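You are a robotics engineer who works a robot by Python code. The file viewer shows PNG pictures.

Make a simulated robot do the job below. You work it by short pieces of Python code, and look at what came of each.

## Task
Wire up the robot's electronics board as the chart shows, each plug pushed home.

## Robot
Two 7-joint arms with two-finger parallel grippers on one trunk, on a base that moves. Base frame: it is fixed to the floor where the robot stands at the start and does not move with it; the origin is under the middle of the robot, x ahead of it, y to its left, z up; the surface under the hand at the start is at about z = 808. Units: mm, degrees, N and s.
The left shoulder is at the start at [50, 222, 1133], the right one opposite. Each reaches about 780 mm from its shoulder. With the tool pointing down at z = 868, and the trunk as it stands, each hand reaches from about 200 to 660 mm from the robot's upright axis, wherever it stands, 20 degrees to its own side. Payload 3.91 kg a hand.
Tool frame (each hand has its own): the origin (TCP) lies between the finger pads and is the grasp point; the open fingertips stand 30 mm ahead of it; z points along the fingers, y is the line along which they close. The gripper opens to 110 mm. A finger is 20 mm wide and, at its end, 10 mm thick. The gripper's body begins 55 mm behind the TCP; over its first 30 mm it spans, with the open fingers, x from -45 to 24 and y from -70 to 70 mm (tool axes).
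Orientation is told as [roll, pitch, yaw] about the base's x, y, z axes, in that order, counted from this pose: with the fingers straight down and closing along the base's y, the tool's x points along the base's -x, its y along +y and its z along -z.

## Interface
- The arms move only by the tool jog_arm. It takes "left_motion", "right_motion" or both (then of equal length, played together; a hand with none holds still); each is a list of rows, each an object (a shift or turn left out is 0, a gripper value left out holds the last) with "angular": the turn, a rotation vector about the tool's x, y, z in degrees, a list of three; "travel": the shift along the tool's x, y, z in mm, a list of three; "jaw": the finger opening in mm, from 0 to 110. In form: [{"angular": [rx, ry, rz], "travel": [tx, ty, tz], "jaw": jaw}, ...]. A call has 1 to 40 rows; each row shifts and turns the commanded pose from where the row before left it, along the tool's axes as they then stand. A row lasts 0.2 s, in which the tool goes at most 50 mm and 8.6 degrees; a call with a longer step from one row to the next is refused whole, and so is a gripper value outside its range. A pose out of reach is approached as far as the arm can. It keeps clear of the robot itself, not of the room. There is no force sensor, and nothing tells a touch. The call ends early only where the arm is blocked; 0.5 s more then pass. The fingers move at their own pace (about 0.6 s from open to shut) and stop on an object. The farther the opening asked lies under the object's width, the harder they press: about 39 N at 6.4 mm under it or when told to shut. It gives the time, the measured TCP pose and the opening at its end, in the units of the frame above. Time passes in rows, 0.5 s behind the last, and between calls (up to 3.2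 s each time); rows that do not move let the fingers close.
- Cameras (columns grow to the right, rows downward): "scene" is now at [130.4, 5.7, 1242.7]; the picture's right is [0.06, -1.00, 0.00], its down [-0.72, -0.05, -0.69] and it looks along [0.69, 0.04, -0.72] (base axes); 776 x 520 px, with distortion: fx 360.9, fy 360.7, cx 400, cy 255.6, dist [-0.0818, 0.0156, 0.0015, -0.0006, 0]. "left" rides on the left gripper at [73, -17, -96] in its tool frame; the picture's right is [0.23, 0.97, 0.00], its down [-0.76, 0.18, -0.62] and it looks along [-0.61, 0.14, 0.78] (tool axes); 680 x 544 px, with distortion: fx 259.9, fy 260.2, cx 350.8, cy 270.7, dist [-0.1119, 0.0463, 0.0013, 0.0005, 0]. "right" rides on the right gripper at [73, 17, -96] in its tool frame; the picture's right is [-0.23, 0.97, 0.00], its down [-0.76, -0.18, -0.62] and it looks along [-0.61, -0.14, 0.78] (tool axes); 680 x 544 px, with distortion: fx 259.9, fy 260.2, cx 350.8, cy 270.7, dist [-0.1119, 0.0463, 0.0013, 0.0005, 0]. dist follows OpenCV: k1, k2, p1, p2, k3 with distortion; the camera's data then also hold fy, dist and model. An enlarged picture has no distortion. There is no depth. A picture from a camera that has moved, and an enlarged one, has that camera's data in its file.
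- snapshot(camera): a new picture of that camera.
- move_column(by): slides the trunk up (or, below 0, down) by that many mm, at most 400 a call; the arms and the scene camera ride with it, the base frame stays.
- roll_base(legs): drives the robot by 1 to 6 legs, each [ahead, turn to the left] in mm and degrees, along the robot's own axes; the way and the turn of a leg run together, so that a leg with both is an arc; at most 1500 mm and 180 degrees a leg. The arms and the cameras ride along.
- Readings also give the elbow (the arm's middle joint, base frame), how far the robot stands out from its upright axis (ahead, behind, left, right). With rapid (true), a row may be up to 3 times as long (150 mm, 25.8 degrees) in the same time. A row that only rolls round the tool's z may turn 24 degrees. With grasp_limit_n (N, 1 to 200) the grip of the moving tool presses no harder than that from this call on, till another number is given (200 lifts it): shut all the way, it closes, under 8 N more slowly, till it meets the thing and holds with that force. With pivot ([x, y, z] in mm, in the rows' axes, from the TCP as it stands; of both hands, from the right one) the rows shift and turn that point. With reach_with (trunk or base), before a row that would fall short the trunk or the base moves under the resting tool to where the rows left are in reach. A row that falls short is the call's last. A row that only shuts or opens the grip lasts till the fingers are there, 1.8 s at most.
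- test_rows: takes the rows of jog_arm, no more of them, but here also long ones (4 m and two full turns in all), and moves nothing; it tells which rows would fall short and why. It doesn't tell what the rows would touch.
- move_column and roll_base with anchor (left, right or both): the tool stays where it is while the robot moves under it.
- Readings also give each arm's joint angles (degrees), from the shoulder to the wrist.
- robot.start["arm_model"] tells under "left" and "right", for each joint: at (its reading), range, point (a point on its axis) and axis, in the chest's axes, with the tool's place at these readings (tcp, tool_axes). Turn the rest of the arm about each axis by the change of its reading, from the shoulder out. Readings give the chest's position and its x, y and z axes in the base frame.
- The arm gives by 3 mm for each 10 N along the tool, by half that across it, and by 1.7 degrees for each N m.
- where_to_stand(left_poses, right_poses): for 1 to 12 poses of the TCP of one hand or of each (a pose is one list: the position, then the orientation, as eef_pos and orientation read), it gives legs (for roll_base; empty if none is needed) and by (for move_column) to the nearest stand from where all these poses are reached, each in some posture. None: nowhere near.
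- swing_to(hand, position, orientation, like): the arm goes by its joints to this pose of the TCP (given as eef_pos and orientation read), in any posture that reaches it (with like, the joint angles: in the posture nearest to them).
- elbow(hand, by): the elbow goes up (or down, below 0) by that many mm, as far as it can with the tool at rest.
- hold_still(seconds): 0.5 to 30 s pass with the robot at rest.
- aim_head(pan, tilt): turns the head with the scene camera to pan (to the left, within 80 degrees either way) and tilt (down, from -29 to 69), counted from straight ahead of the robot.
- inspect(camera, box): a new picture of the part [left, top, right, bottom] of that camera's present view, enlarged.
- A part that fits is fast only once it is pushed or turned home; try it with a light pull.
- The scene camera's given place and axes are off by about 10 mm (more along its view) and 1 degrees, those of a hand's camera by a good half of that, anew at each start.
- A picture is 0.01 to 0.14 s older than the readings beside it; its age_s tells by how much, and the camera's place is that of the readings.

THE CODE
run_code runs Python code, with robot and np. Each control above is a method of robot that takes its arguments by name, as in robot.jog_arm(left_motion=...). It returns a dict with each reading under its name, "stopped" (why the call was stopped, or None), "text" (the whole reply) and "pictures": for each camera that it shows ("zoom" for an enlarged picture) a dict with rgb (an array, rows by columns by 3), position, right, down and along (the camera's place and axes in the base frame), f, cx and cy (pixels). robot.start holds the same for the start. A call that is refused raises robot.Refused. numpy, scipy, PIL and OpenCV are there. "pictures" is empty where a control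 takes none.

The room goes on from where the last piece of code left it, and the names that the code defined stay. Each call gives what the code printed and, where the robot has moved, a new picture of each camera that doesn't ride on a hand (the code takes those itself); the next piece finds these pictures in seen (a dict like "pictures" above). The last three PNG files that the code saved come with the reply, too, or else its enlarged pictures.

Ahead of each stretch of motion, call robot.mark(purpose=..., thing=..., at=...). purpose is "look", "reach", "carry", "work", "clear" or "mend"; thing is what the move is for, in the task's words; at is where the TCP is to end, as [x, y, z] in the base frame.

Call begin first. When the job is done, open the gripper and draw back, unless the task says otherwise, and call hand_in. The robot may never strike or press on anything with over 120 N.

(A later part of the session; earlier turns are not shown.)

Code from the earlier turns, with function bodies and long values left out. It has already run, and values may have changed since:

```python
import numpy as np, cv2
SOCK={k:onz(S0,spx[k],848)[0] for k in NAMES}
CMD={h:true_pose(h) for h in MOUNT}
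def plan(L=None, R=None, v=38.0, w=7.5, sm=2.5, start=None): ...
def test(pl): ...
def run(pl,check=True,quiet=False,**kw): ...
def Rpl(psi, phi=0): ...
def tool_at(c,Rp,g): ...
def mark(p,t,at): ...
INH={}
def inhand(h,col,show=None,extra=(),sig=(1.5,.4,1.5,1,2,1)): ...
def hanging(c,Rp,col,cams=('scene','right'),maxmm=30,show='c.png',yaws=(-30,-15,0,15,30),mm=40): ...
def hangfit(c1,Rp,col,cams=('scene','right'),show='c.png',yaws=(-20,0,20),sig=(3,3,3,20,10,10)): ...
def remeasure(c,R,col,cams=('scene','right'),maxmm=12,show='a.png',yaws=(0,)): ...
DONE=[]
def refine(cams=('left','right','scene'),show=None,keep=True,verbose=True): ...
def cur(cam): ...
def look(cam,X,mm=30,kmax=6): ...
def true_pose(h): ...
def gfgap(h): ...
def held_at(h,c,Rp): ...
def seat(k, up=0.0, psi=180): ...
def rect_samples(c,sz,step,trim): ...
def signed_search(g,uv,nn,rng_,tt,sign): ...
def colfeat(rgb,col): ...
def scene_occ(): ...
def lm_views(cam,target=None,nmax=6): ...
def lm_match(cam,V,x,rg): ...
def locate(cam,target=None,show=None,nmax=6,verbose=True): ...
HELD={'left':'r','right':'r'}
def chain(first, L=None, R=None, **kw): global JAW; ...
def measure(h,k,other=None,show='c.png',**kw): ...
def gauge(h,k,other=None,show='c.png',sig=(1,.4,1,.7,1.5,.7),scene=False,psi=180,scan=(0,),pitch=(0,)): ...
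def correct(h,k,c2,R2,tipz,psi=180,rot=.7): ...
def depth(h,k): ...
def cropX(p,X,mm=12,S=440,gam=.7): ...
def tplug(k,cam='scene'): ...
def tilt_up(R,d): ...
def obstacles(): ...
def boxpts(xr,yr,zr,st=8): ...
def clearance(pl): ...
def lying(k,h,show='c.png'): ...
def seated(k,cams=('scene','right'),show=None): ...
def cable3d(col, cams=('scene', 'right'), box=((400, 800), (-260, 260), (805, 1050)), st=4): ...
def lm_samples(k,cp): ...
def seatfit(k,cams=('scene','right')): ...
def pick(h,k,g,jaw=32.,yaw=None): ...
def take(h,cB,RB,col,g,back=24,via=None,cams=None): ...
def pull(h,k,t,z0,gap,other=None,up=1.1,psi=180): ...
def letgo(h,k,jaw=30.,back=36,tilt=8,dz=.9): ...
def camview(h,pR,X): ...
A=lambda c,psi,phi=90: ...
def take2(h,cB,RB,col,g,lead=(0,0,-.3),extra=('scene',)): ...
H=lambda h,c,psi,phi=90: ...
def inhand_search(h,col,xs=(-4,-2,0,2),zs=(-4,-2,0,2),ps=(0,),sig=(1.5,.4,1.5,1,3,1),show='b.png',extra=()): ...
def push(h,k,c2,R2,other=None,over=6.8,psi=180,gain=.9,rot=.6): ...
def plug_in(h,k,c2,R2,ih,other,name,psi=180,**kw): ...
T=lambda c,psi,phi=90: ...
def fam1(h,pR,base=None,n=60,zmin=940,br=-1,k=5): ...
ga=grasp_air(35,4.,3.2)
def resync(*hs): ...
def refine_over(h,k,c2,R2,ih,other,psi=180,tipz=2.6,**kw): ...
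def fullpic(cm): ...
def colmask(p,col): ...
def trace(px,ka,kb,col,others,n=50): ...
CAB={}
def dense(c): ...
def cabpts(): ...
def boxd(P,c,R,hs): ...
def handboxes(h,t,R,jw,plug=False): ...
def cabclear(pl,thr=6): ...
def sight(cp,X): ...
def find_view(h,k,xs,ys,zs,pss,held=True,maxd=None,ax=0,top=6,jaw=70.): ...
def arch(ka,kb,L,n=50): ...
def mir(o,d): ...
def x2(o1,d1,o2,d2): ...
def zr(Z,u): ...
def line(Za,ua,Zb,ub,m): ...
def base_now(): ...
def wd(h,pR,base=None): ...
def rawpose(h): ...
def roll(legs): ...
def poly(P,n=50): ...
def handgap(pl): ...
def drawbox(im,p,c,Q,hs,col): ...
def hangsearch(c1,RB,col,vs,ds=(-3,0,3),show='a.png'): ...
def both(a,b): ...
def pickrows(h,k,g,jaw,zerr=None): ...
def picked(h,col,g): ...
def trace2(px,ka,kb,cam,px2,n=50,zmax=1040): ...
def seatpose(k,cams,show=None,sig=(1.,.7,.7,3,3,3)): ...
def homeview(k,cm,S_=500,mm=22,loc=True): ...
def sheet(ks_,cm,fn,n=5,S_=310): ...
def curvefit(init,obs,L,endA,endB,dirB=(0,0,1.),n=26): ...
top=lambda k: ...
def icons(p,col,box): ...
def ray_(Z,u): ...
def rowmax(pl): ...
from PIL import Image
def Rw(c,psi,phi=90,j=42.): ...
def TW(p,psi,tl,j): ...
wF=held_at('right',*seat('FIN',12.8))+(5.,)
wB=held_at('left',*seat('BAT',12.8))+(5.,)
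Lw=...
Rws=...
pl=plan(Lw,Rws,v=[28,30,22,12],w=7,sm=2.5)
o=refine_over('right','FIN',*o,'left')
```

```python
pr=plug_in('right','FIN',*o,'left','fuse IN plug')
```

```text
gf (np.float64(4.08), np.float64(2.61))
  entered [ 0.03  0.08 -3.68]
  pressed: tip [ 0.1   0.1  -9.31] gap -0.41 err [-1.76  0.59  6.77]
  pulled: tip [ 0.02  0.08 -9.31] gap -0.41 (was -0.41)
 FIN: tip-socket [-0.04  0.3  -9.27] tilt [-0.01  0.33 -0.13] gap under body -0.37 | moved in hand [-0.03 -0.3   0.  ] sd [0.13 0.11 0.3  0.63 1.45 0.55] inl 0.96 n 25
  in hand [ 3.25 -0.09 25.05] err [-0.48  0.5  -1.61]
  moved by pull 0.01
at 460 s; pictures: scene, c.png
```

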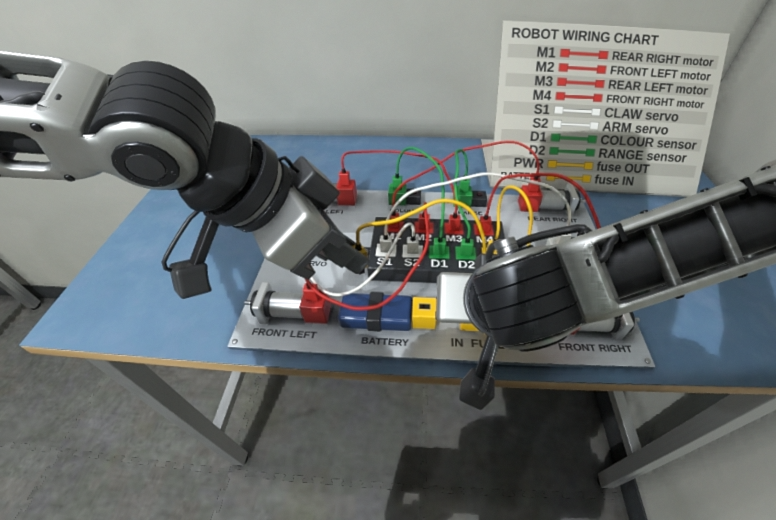

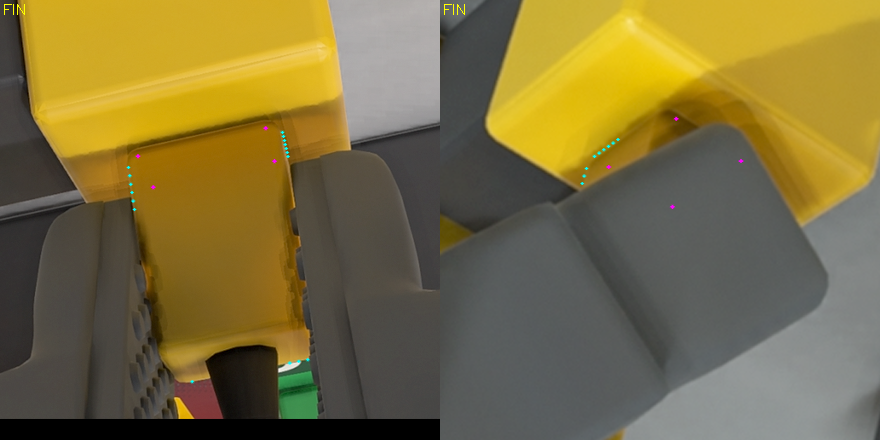

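```python
CAB['FIN']=arch('FIN','BAT',265)
print(CAB['FIN'][:,2].max())
find_view('right','BAT',(320,330,340,350),(-115,-130,-145,-160),(890,905,920,935),(215,225,235,245),held=False,top=14,jaw=40.)
z=robot.inspect(camera='left',box=[120,130,420,370]);Image.fromarray(z['pictures']['zoom']['rgb']).save('a.png')
```

```text
993.3985468214214
   ([320, -160, 890], 245, 27, 'elev 18 az 64 dist 323', array([384., 259.]))
   ([330, -160, 890], 245, 27, 'elev 19 az 66 dist 319', array([391., 257.]))
   ([320, -145, 890], 245, 27, 'elev 19 az 63 dist 310', array([378., 257.]))
   ([330, -145, 890], 245, 27, 'elev 19 az 65 dist 306', array([386., 254.]))
   ([340, -145, 890], 245, 27, 'elev 20 az 67 dist 302', array([393., 251.]))
   ([350, -160, 890], 225, 27, 'elev 20 az 61 dist 300', array([457., 235.]))
   ([320, -130, 890], 245, 27, 'elev 20 az 62 dist 298', array([372., 254.]))
   ([330, -130, 890], 245, 27, 'elev 20 az 64 dist 293', array([379., 251.]))
   ([340, -130, 890], 245, 27, 'elev 21 az 66 dist 289', array([387., 248.]))
   ([350, -145, 890], 225, 27, 'elev 21 az 59 dist 288', array([449., 233.]))
   ([320, -160, 905], 245, 27, 'elev 21 az 64 dist 328', array([382., 248.]))
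   ([320, -115, 890], 245, 27, 'elev 21 az 60 dist 285', array([365., 251.]))
   ([330, -160, 905], 245, 27, 'elev 21 az 66 dist 324', array([389., 245.]))
   ([330, -115, 890], 245, 27, 'elev 21 az 62 dist 281', array([372., 248.]))
at 460 s; pictures: a.png
```

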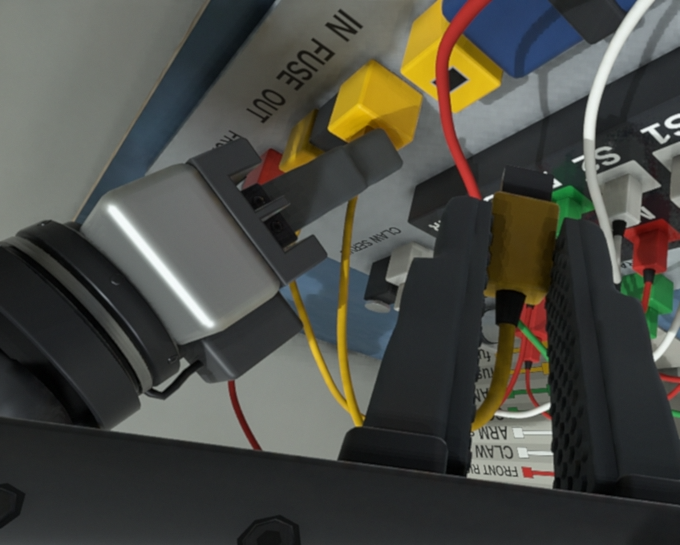

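```python
t,R=CMD['right'];t=t-[0,0,1.2];op=[(t,R,25.),(t,R,25.)];bk=(t-R[:,2]*40+[0,0,2],R,25.)
V=lambda c,psi,j=25.:tool_at(c,Rpl(psi,90),ga)+(j,)
Rws=[bk,V([338,-95,895],203),V([326,-130,903],230),V([324,-138,905],236),None,None]
Lw=[None,H('left',[374,70,945],131,86)+(5.,),H('left',[378,48,942],148,87)+(5.,),H('left',[384,10,930],170,89)+(5.,),H('left',[385.6,0,900],180,90)+(5.,),wB]
hd=HELD.pop('right')
pl=chain({'right':op},L=Lw,R=Rws,v=[14,24,24,24,20,12],w=7,sm=2.5);clearance(pl);handgap(pl);print(test(pl))
cb=CAB.pop('FIN');CAB['FIN']=cb[:12];cabclear(pl,20)
print([round(wd('right',w)) for w in Rws if w], camview('right',Rws[3],SOCK['BAT']+[0,0,5]))
HELD['right']=hd
```

```text
clear right 23 {'finger': (5.4, 1, [384, -76, 844]), 'body': (54.4, 1, [353, -121, 919]), 'cam': (80.7, 2, [247, -70, 881])}
 clear left 23 {'finger': (16.9, 23, [376, 20, 857]), 'body': (85.9, 23, [323, 59, 916]), 'cam': (91.9, 23, [251, 4, 892])}
 hands 62 at row 23
every row is in reach
 cables right 23 {('finger', 'FIN'): (10.0, 5, [386, -63, 875]), ('rail', 'FIN'): (8.9, 1, [386, -59, 935]), ('box', 'FIN'): (14.5, 2, [386, -56, 949])}
 cables left 23 {('plug', 'S2'): (17.9, 1, [394, 83, 908]), ('plug', 'M2'): (4.7, 17, [395, 22, 898]), ('finger', 'M2'): (0.7, 19, [392, 24, 897]), ('rail', 'FIN'): (17.4, 23, [386, -56, 949])}
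[285, 234, 240, 248] ('uv', array([396., 238.]), 'blocked', True, 'elev 22 az 59 dist 306', 'cam', array([ 240., -241.,  960.]))
at 460 s; pictures: scene
```

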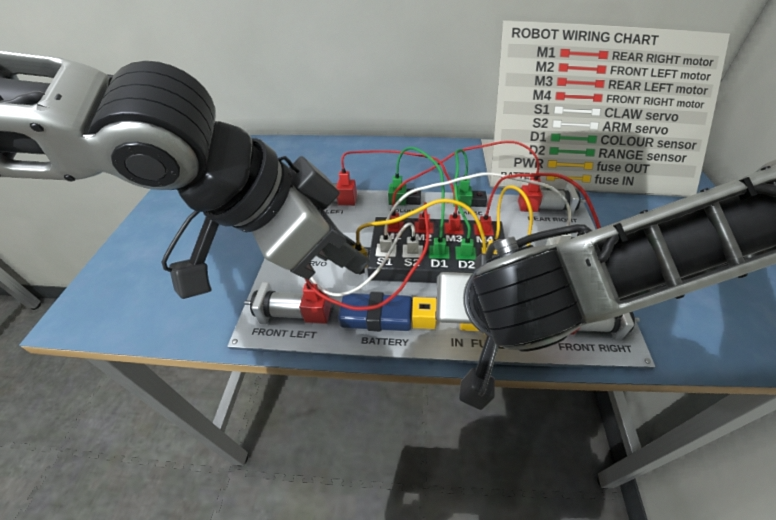

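```python
Rws=[bk,V([346,-90,897],207,30.),V([335,-120,898],235,38.),V([330,-136,897],246,42.),None,None]
Lw=[None,H('left',[374,70,945],131,86)+(5.,),H('left',[378,46,942],148,87)+(5.,),H('left',[383,2,932],170,89)+(5.,),H('left',[384,-4,900],180,90)+(5.,),wB]
hd=HELD.pop('right')
pl=chain({'right':op},L=Lw,R=Rws,v=[14,24,24,24,20,12],w=7,sm=2.5);clearance(pl);handgap(pl);print(test(pl));cabclear(pl,20)
print([round(wd('right',w)) for w in Rws if w], camview('right',Rws[3],SOCK['BAT']+[0,0,5]))
HELD['right']=hd
```

```text
clear right 24 {'finger': (5.4, 1, [384, -76, 844]), 'body': (54.4, 1, [353, -121, 919]), 'cam': (80.7, 2, [247, -70, 881])}
 clear left 24 {'finger': (16.9, 24, [376, 20, 857]), 'body': (85.9, 24, [323, 59, 916]), 'cam': (91.9, 24, [251, 4, 892])}
 hands 62 at row 24
every row is in reach
 cables right 24 {('finger', 'FIN'): (10.0, 5, [386, -63, 875]), ('rail', 'FIN'): (8.9, 1, [386, -59, 935]), ('box', 'FIN'): (14.5, 2, [386, -56, 949]), ('finger', 'PWR'): (14.7, 13, [385, -121, 895])}
 cables left 24 {('plug', 'S2'): (17.9, 1, [394, 83, 908]), ('plug', 'M2'): (10.5, 18, [396, 21, 899]), ('finger', 'M2'): (3.1, 20, [393, 23, 898]), ('rail', 'FIN'): (17.4, 24, [386, -56, 949])}
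[285, 243, 258, 274] ('uv', array([379., 247.]), 'blocked', False, 'elev 21 az 65 dist 301', 'cam', array([ 266., -252.,  952.]))
at 460 s; pictures: scene
```

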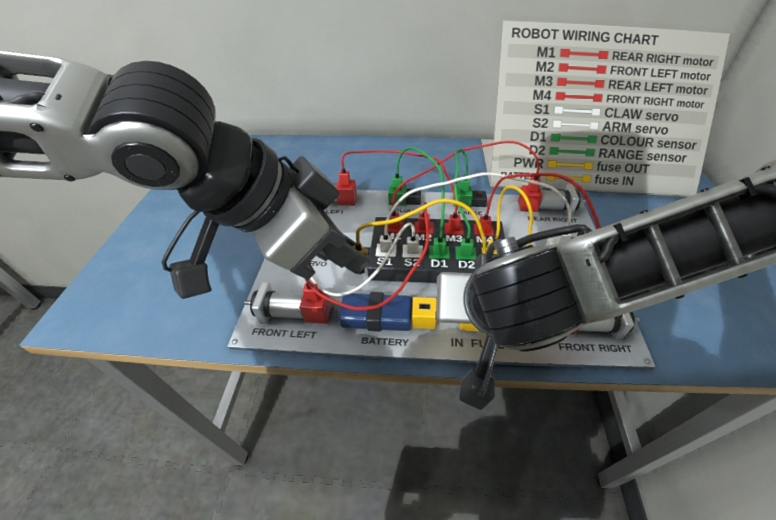

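```python
HELD.pop('right');DONE.append('FIN')
mark('carry','BATTERY plug',wB[0])
run(pl)
o=measure('left','BAT','right',scene=False,scan=(-1.5,0,1.5))
Image.fromarray(robot.snapshot(camera='right')['pictures']['right']['rgb']).save('a.png')
```

```text
rows 24 t 465.3 chest z 1134.2
 right: cmd [ 324.71 -147.89  918.51] err [-1.6   1.04  0.63] rot [-0.11  0.18  0.19] eef-err [-0.71  1.49 -0.11] gap 41.8 q [ 109   65 -126  132   85  -36   -1] elb [ 147 -486 1169]
 left: cmd [366.29   2.12 886.29] err [-0.65 -2.95  1.9 ] rot [-0.13  0.26 -0.22] eef-err [-2.59 -1.72  1.71] gap 15.6 q [  96   11 -114  118   50  -80  118] elb [ 311  261 1159]
 BAT: tip-socket [-0.31 -1.43  5.61] tilt [-0.55 -0.85 -0.68] gap under body 14.51 | moved in hand [ 0.4  -0.3  -0.24] sd [0.05 0.09 0.16 0.4  0.57 0.29] inl 0.9 n 121
  in hand [-1.86 -0.26 30.47] err [-0.78 -1.43  2.16]
at 465 s; pictures: scene, c.png, a.png
```

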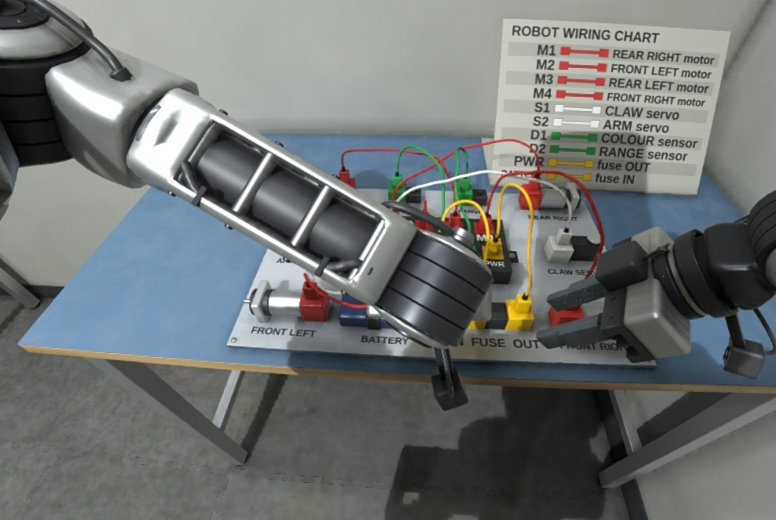

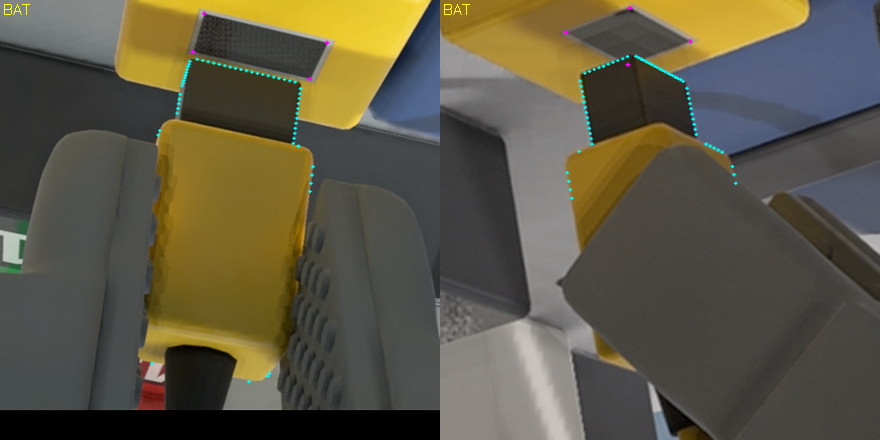

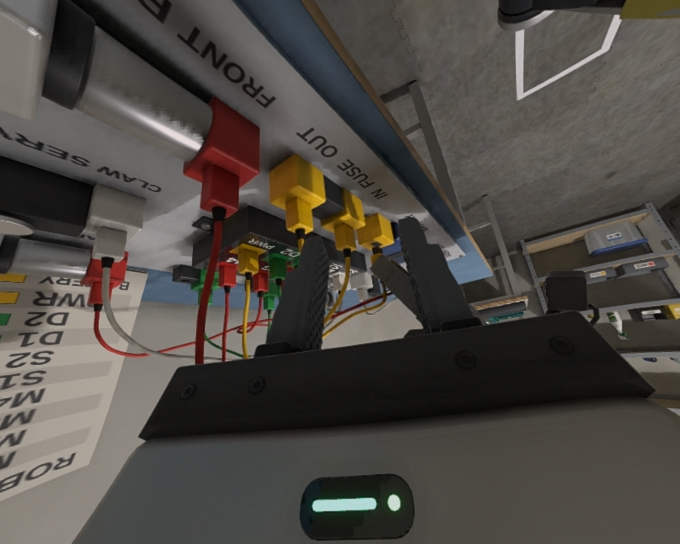

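```python
o=refine_over('left','BAT',*o,'right')
```

```text
BAT: tip-socket [ 0.27 -0.91  1.52] tilt [-0.61  0.51 -0.39] gap under body 10.41 | moved in hand [ 0.29 -0.06 -0.38] sd [0.05 0.08 0.16 0.38 0.58 0.27] inl 0.88 n 125
  in hand [-2.01 -0.21 30.92] err [-0.59 -2.26  1.37]
at 467 s; pictures: scene, c.png
```

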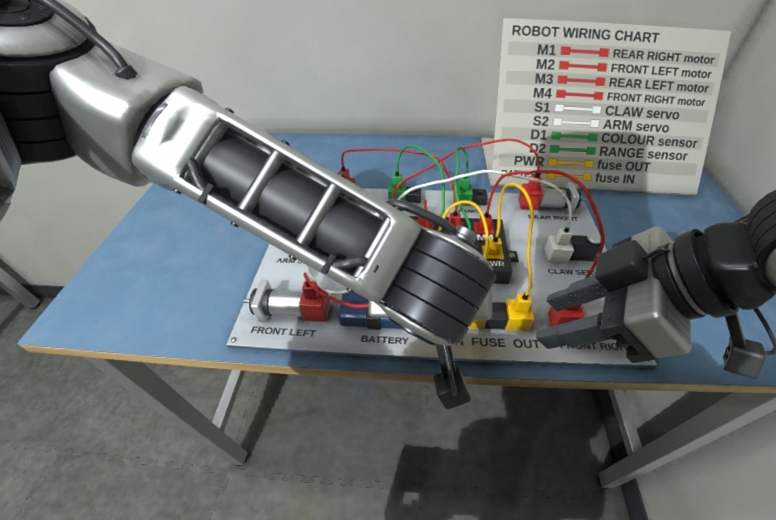

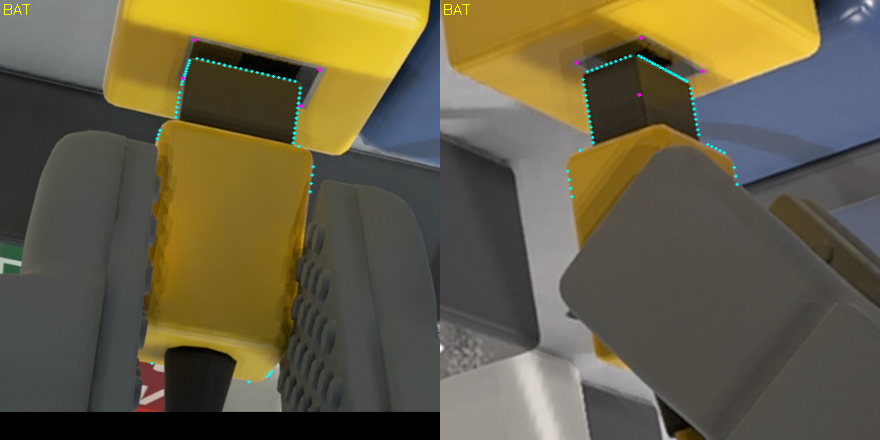

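```python
pr=plug_in('left','BAT',*o,'right','BATTERY plug',gain=1.0)
```

```text
gf (np.float64(5.69), np.float64(10.26))
  entered [ 0.33  0.03 -3.76]
  pressed: tip [ 0.45 -0.41 -9.37] gap -0.47 err [-2.05 -2.69  8.14]
  pulled: tip [ 0.37 -0.38 -9.34] gap -0.44 (was -0.47)
 BAT: tip-socket [ 0.02 -0.82 -8.71] tilt [-0.25  0.78 -0.62] gap under body 0.19 | moved in hand [-0.62  0.42  0.1 ] sd [0.19 0.1  0.26 0.62 1.28 0.46] inl 0.87 n 29
  in hand [-2.29 -0.62 30.35] err [-0.32 -2.61 -0.11]
  moved by pull 0.03
at 470 s; pictures: scene, c.png
```

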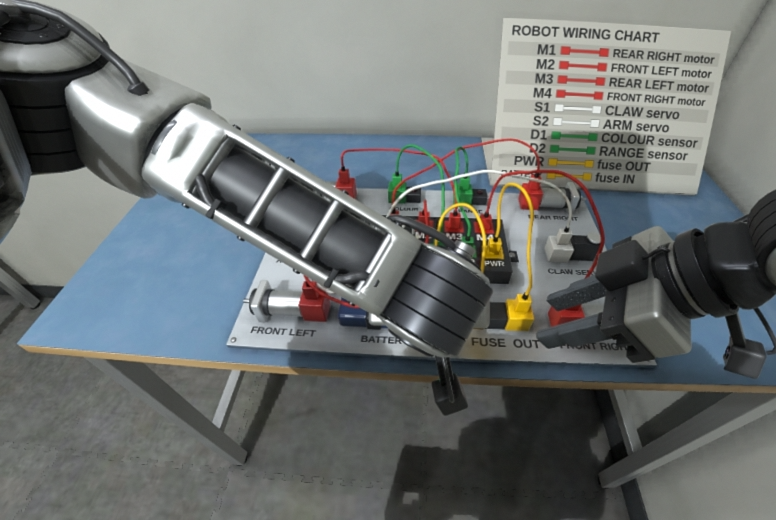

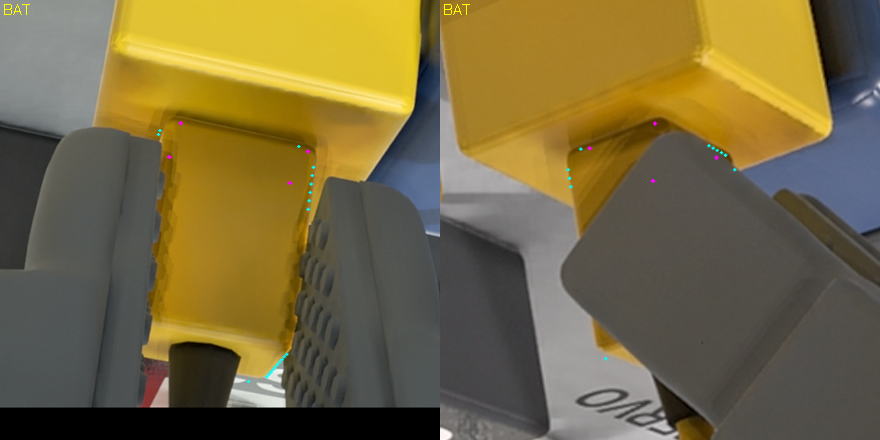

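```python
z=robot.inspect(camera='right',box=[280,170,500,346]);Image.fromarray(z['pictures']['zoom']['rgb']).save('a.png')
Image.fromarray(robot.snapshot(camera='left')['pictures']['left']['rgb']).save('b.png')
z=robot.inspect(camera='scene',box=[280,150,640,390]);Image.fromarray(z['pictures']['zoom']['rgb']).save('c.png')
```

```text
at 470 s; pictures: a.png, b.png, c.png
```

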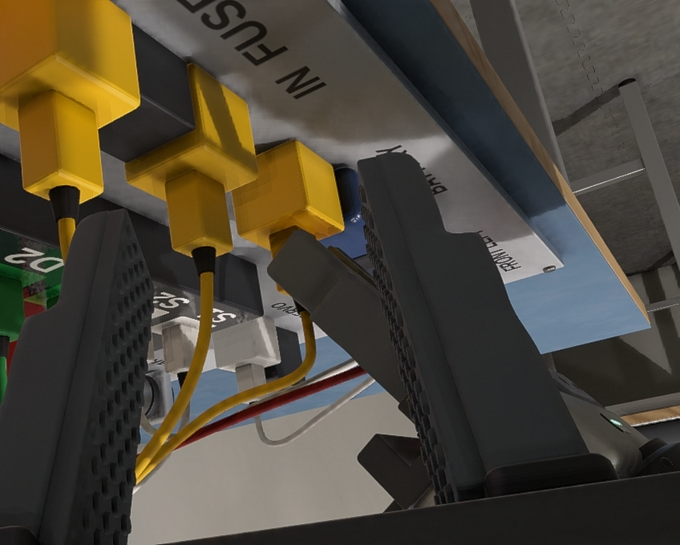

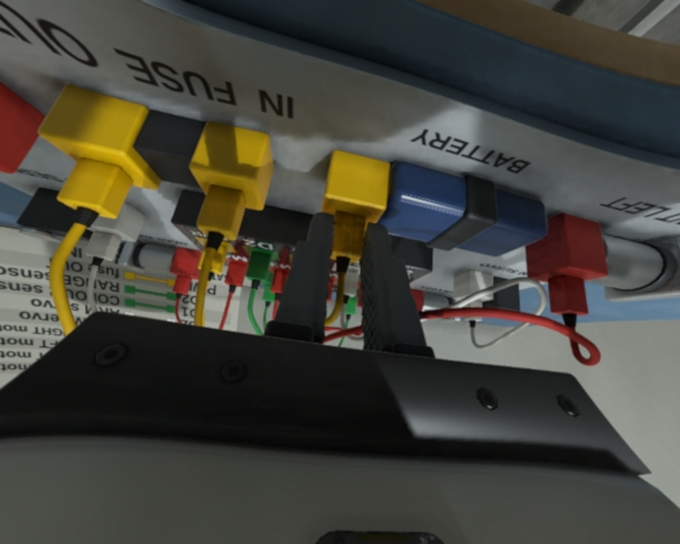

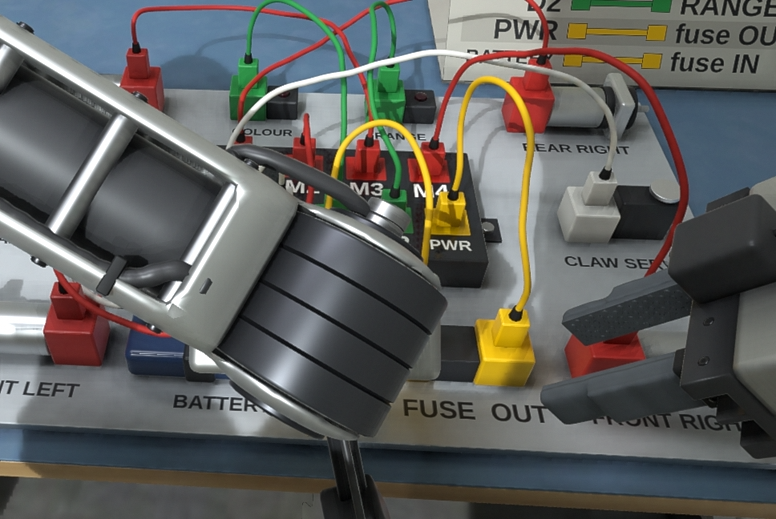

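```python
t,R=CMD['left'];t=t-[0,0,1.2];op=[(t,R,25.),(t,R,25.)];bk=(t-R[:,2]*45+[0,-1,0],R,25.)
Lw=[bk,TW([324,4,950],178,30,34.),TW([326,50,1005],160,28,50.),TW([338,150,1040],130,30,65.),TW([348,225,1050],112,32,70.)]
Rws=[None,TW([314,-163,948],249,33,48.),TW([314,-190,1000],254,32,58.),TW([326,-225,1040],262,32,66.),TW([338,-250,1055],268,32,70.)]
hd=HELD.pop('left');CAB['BAT']=np.array([SOCK['BAT']+[0,0,z] for z in(33,45,60,75)])
pl=chain({'left':op},L=Lw,R=Rws,v=[14,26,36,42,36],w=7.5,sm=2.5);clearance(pl);handgap(pl);print(test(pl));cabclear(pl,30)
print([round(wd('right',w)) for w in Rws if w],[round(wd('left',w)) for w in Lw])
HELD['left']=hd
```

```text
clear right 19 {'finger': (35.2, 5, [363, -139, 900]), 'body': (75.7, 5, [360, -209, 950]), 'cam': (109.6, 5, [278, -267, 928])}
 clear left 19 {'finger': (3.6, 2, [376, 16, 844]), 'body': (58.6, 1, [347, -54, 919]), 'cam': (79.2, 1, [252, 4, 879])}
 hands 60 at row 4
every row is in reach
 cables right 19 {('finger', 'PWR'): (24.2, 5, [384, -121, 893])}
 cables left 19 {('finger', 'BAT'): (8.7, 2, [386, 1, 871]), ('finger', 'M2'): (7.4, 2, [373, 35, 891]), ('rail', 'M2'): (23.2, 2, [344, 67, 889]), ('rail', 'FIN'): (16.6, 1, [386, -59, 935]), ('rail', 'BAT'): (29.1, 1, [386, 1, 910])}
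[268, 283, 324, 356] [319, 306, 273, 273, 322]
at 470 s; pictures: scene
```

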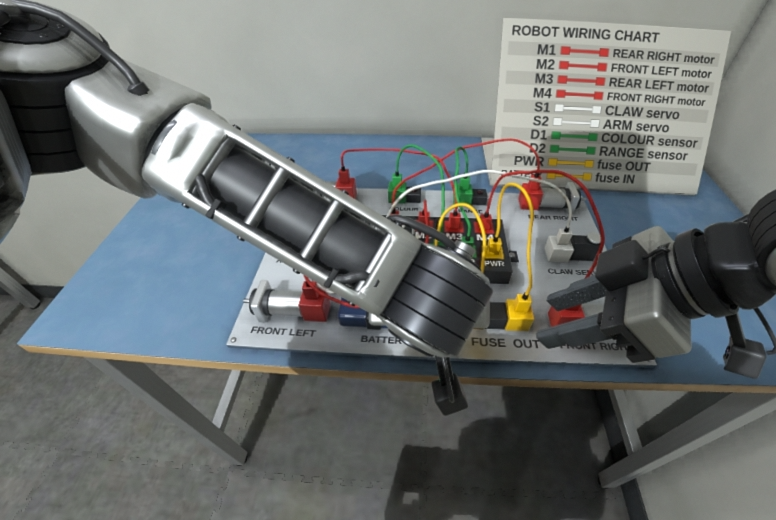

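```python
Rws=[None,TW([314,-163,948],249,33,48.),TW([314,-188,1000],254,32,58.),TW([326,-212,1040],260,31,66.),TW([338,-228,1055],264,30,70.)]
HELD.pop('left');DONE.append('BAT')
pl=chain({'left':op},L=Lw,R=Rws,v=[14,26,36,42,36],w=7.5,sm=2.5);cabclear(pl,30)
fam1('right',Rws[-1],k=5)
mark('clear','BATTERY plug',Lw[-1][0])
run(pl);
```

```text
cables right 19 {('finger', 'PWR'): (24.2, 5, [384, -121, 893])}
 cables left 19 {('finger', 'BAT'): (8.7, 2, [386, 1, 871]), ('finger', 'M2'): (7.4, 2, [373, 35, 891]), ('rail', 'M2'): (23.2, 2, [344, 67, 889]), ('rail', 'FIN'): (16.6, 1, [386, -59, 935]), ('rail', 'BAT'): (29.1, 1, [386, 1, 910])}
    r m3 [  47   49  -13  117   99 -112  -29] elb [ 206 -446 1012]
    r m14 [  53   60  -25  117  105 -101  -31] elb [ 185 -476 1054]
    r m27 [ 96  74 -79 117 118 -81 -39] elb [ 151 -503 1147]
    r m19 [-19 124  20 117 145 -57 -61] elb [ 124 -466 1288]
    r m3 [-14 136   8 117 161 -51 -76] elb [ 123 -427 1337]
rows 19 t 474.1 chest z 1132.9
 right: cmd [ 338. -228. 1055.] err [-1.28  2.53 -1.05] rot [-0.04  0.27  0.26] eef-err [-0.8  0.9 -0.9] gap 68.8 q [ 123   73 -110  117  124  -74  -44] elb [ 106 -501 1185]
 left: cmd [ 348.  225. 1050.] err [ 0.06 -1.74 -0.12] rot [-0.42  0.41  0.26] eef-err [ 0.3 -1.1  0.7] gap 69.8 q [108  77 -94 122 114 -70 -23] elb [  98  506 1159]
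at 474 s; pictures: scene
```

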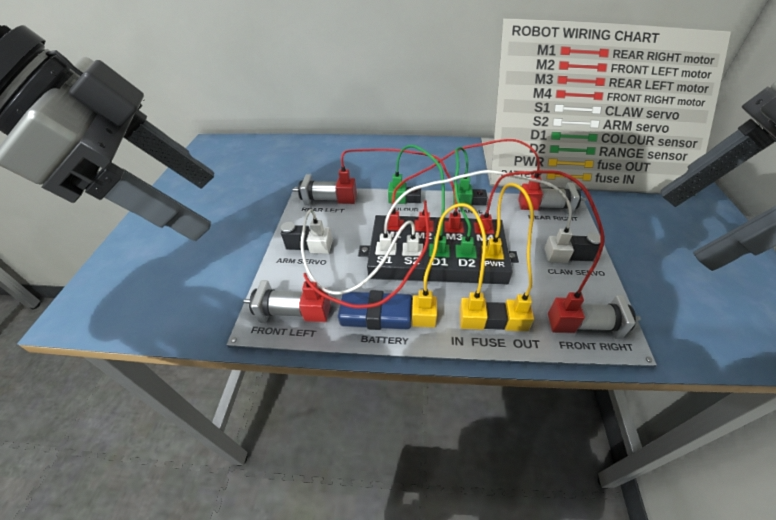

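```python
ks=list(SOCK);print(ks,len(ks))
sheet(ks[:10],'scene','a.png');sheet(ks[10:],'scene','b.png')
z=robot.inspect(camera='scene',box=[230,10,740,352]);Image.fromarray(z['pictures']['zoom']['rgb']).resize((1552,1040),Image.LANCZOS).save('c.png')
```

```text
['M1', 'M2', 'M3', 'M4', 'S1', 'S2', 'D1', 'D2', 'PWR', 'FL', 'BAT', 'FIN', 'FOUT', 'FR', 'RL', 'COL', 'RNG', 'RR', 'ARM', 'CLAW'] 20
at 474 s; pictures: a.png, b.png, c.png
```

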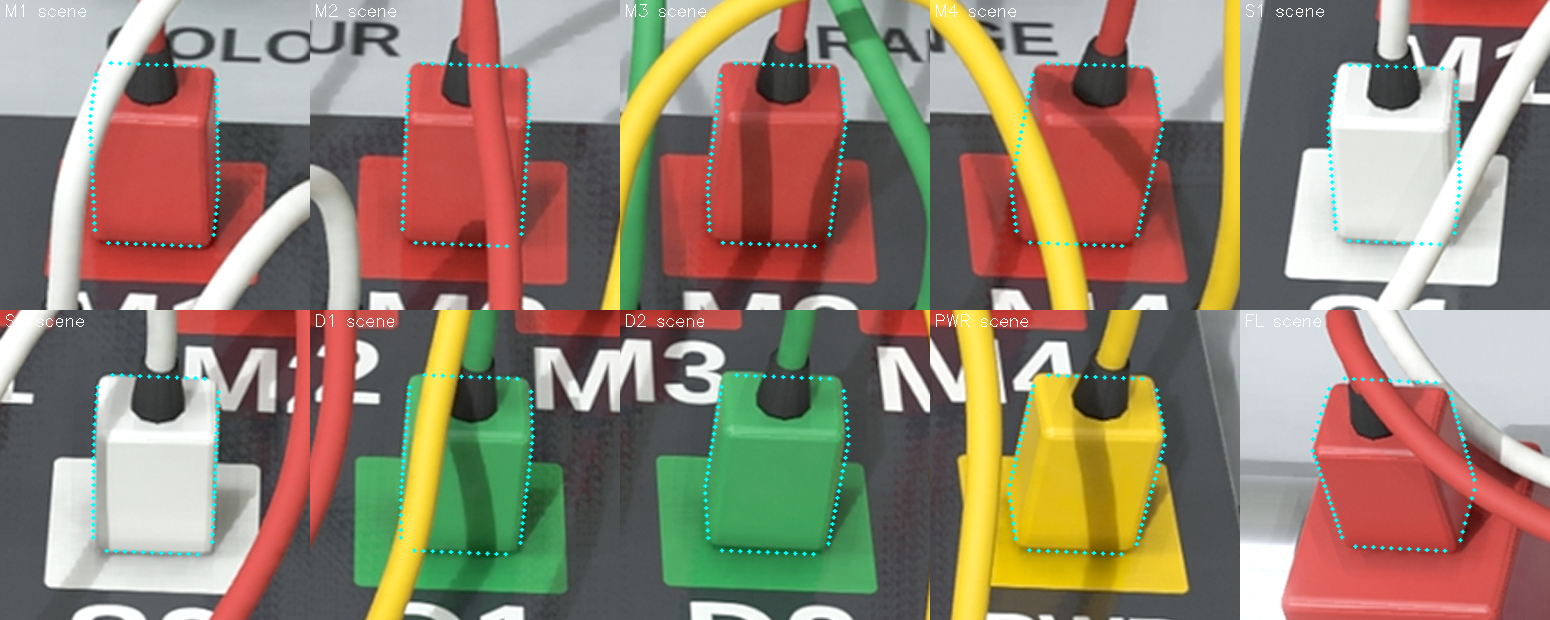

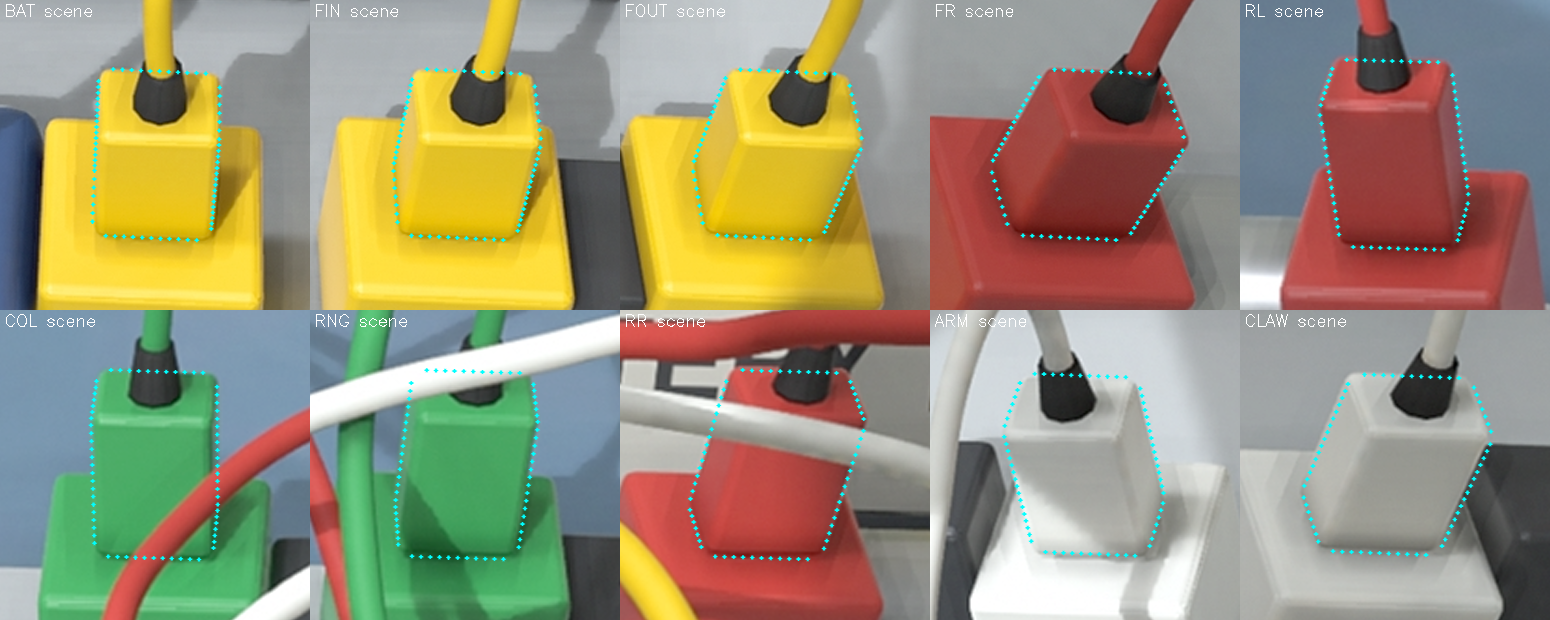

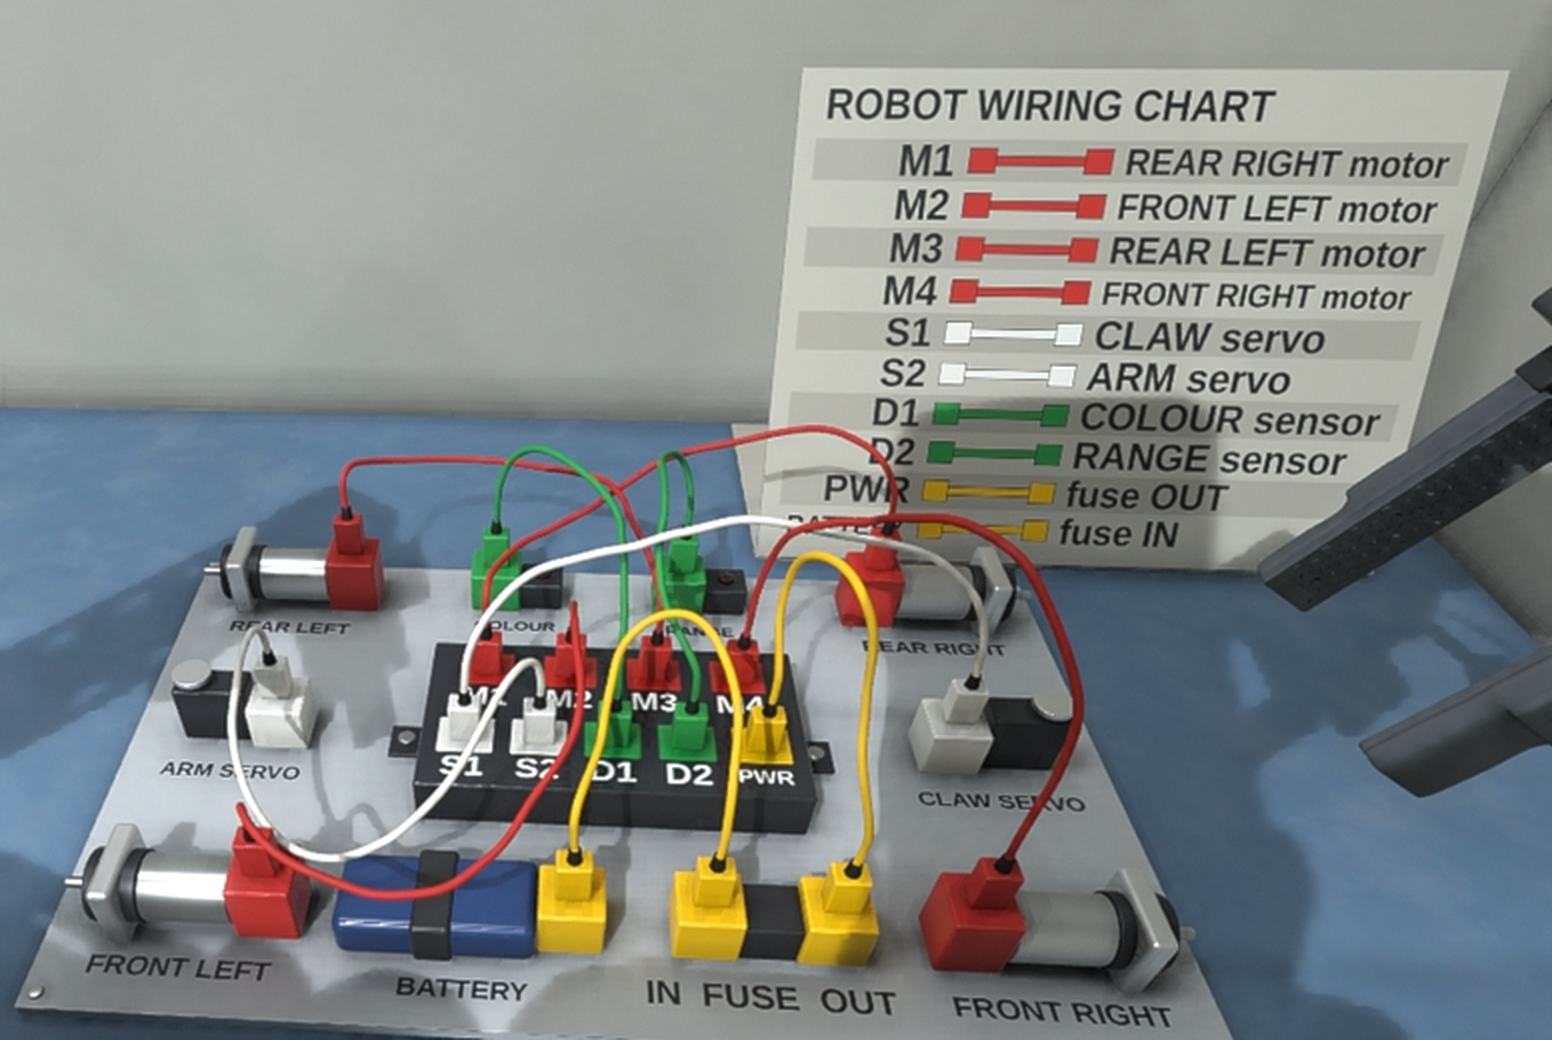

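Request:
hand_in()

```text
Handed in.
```

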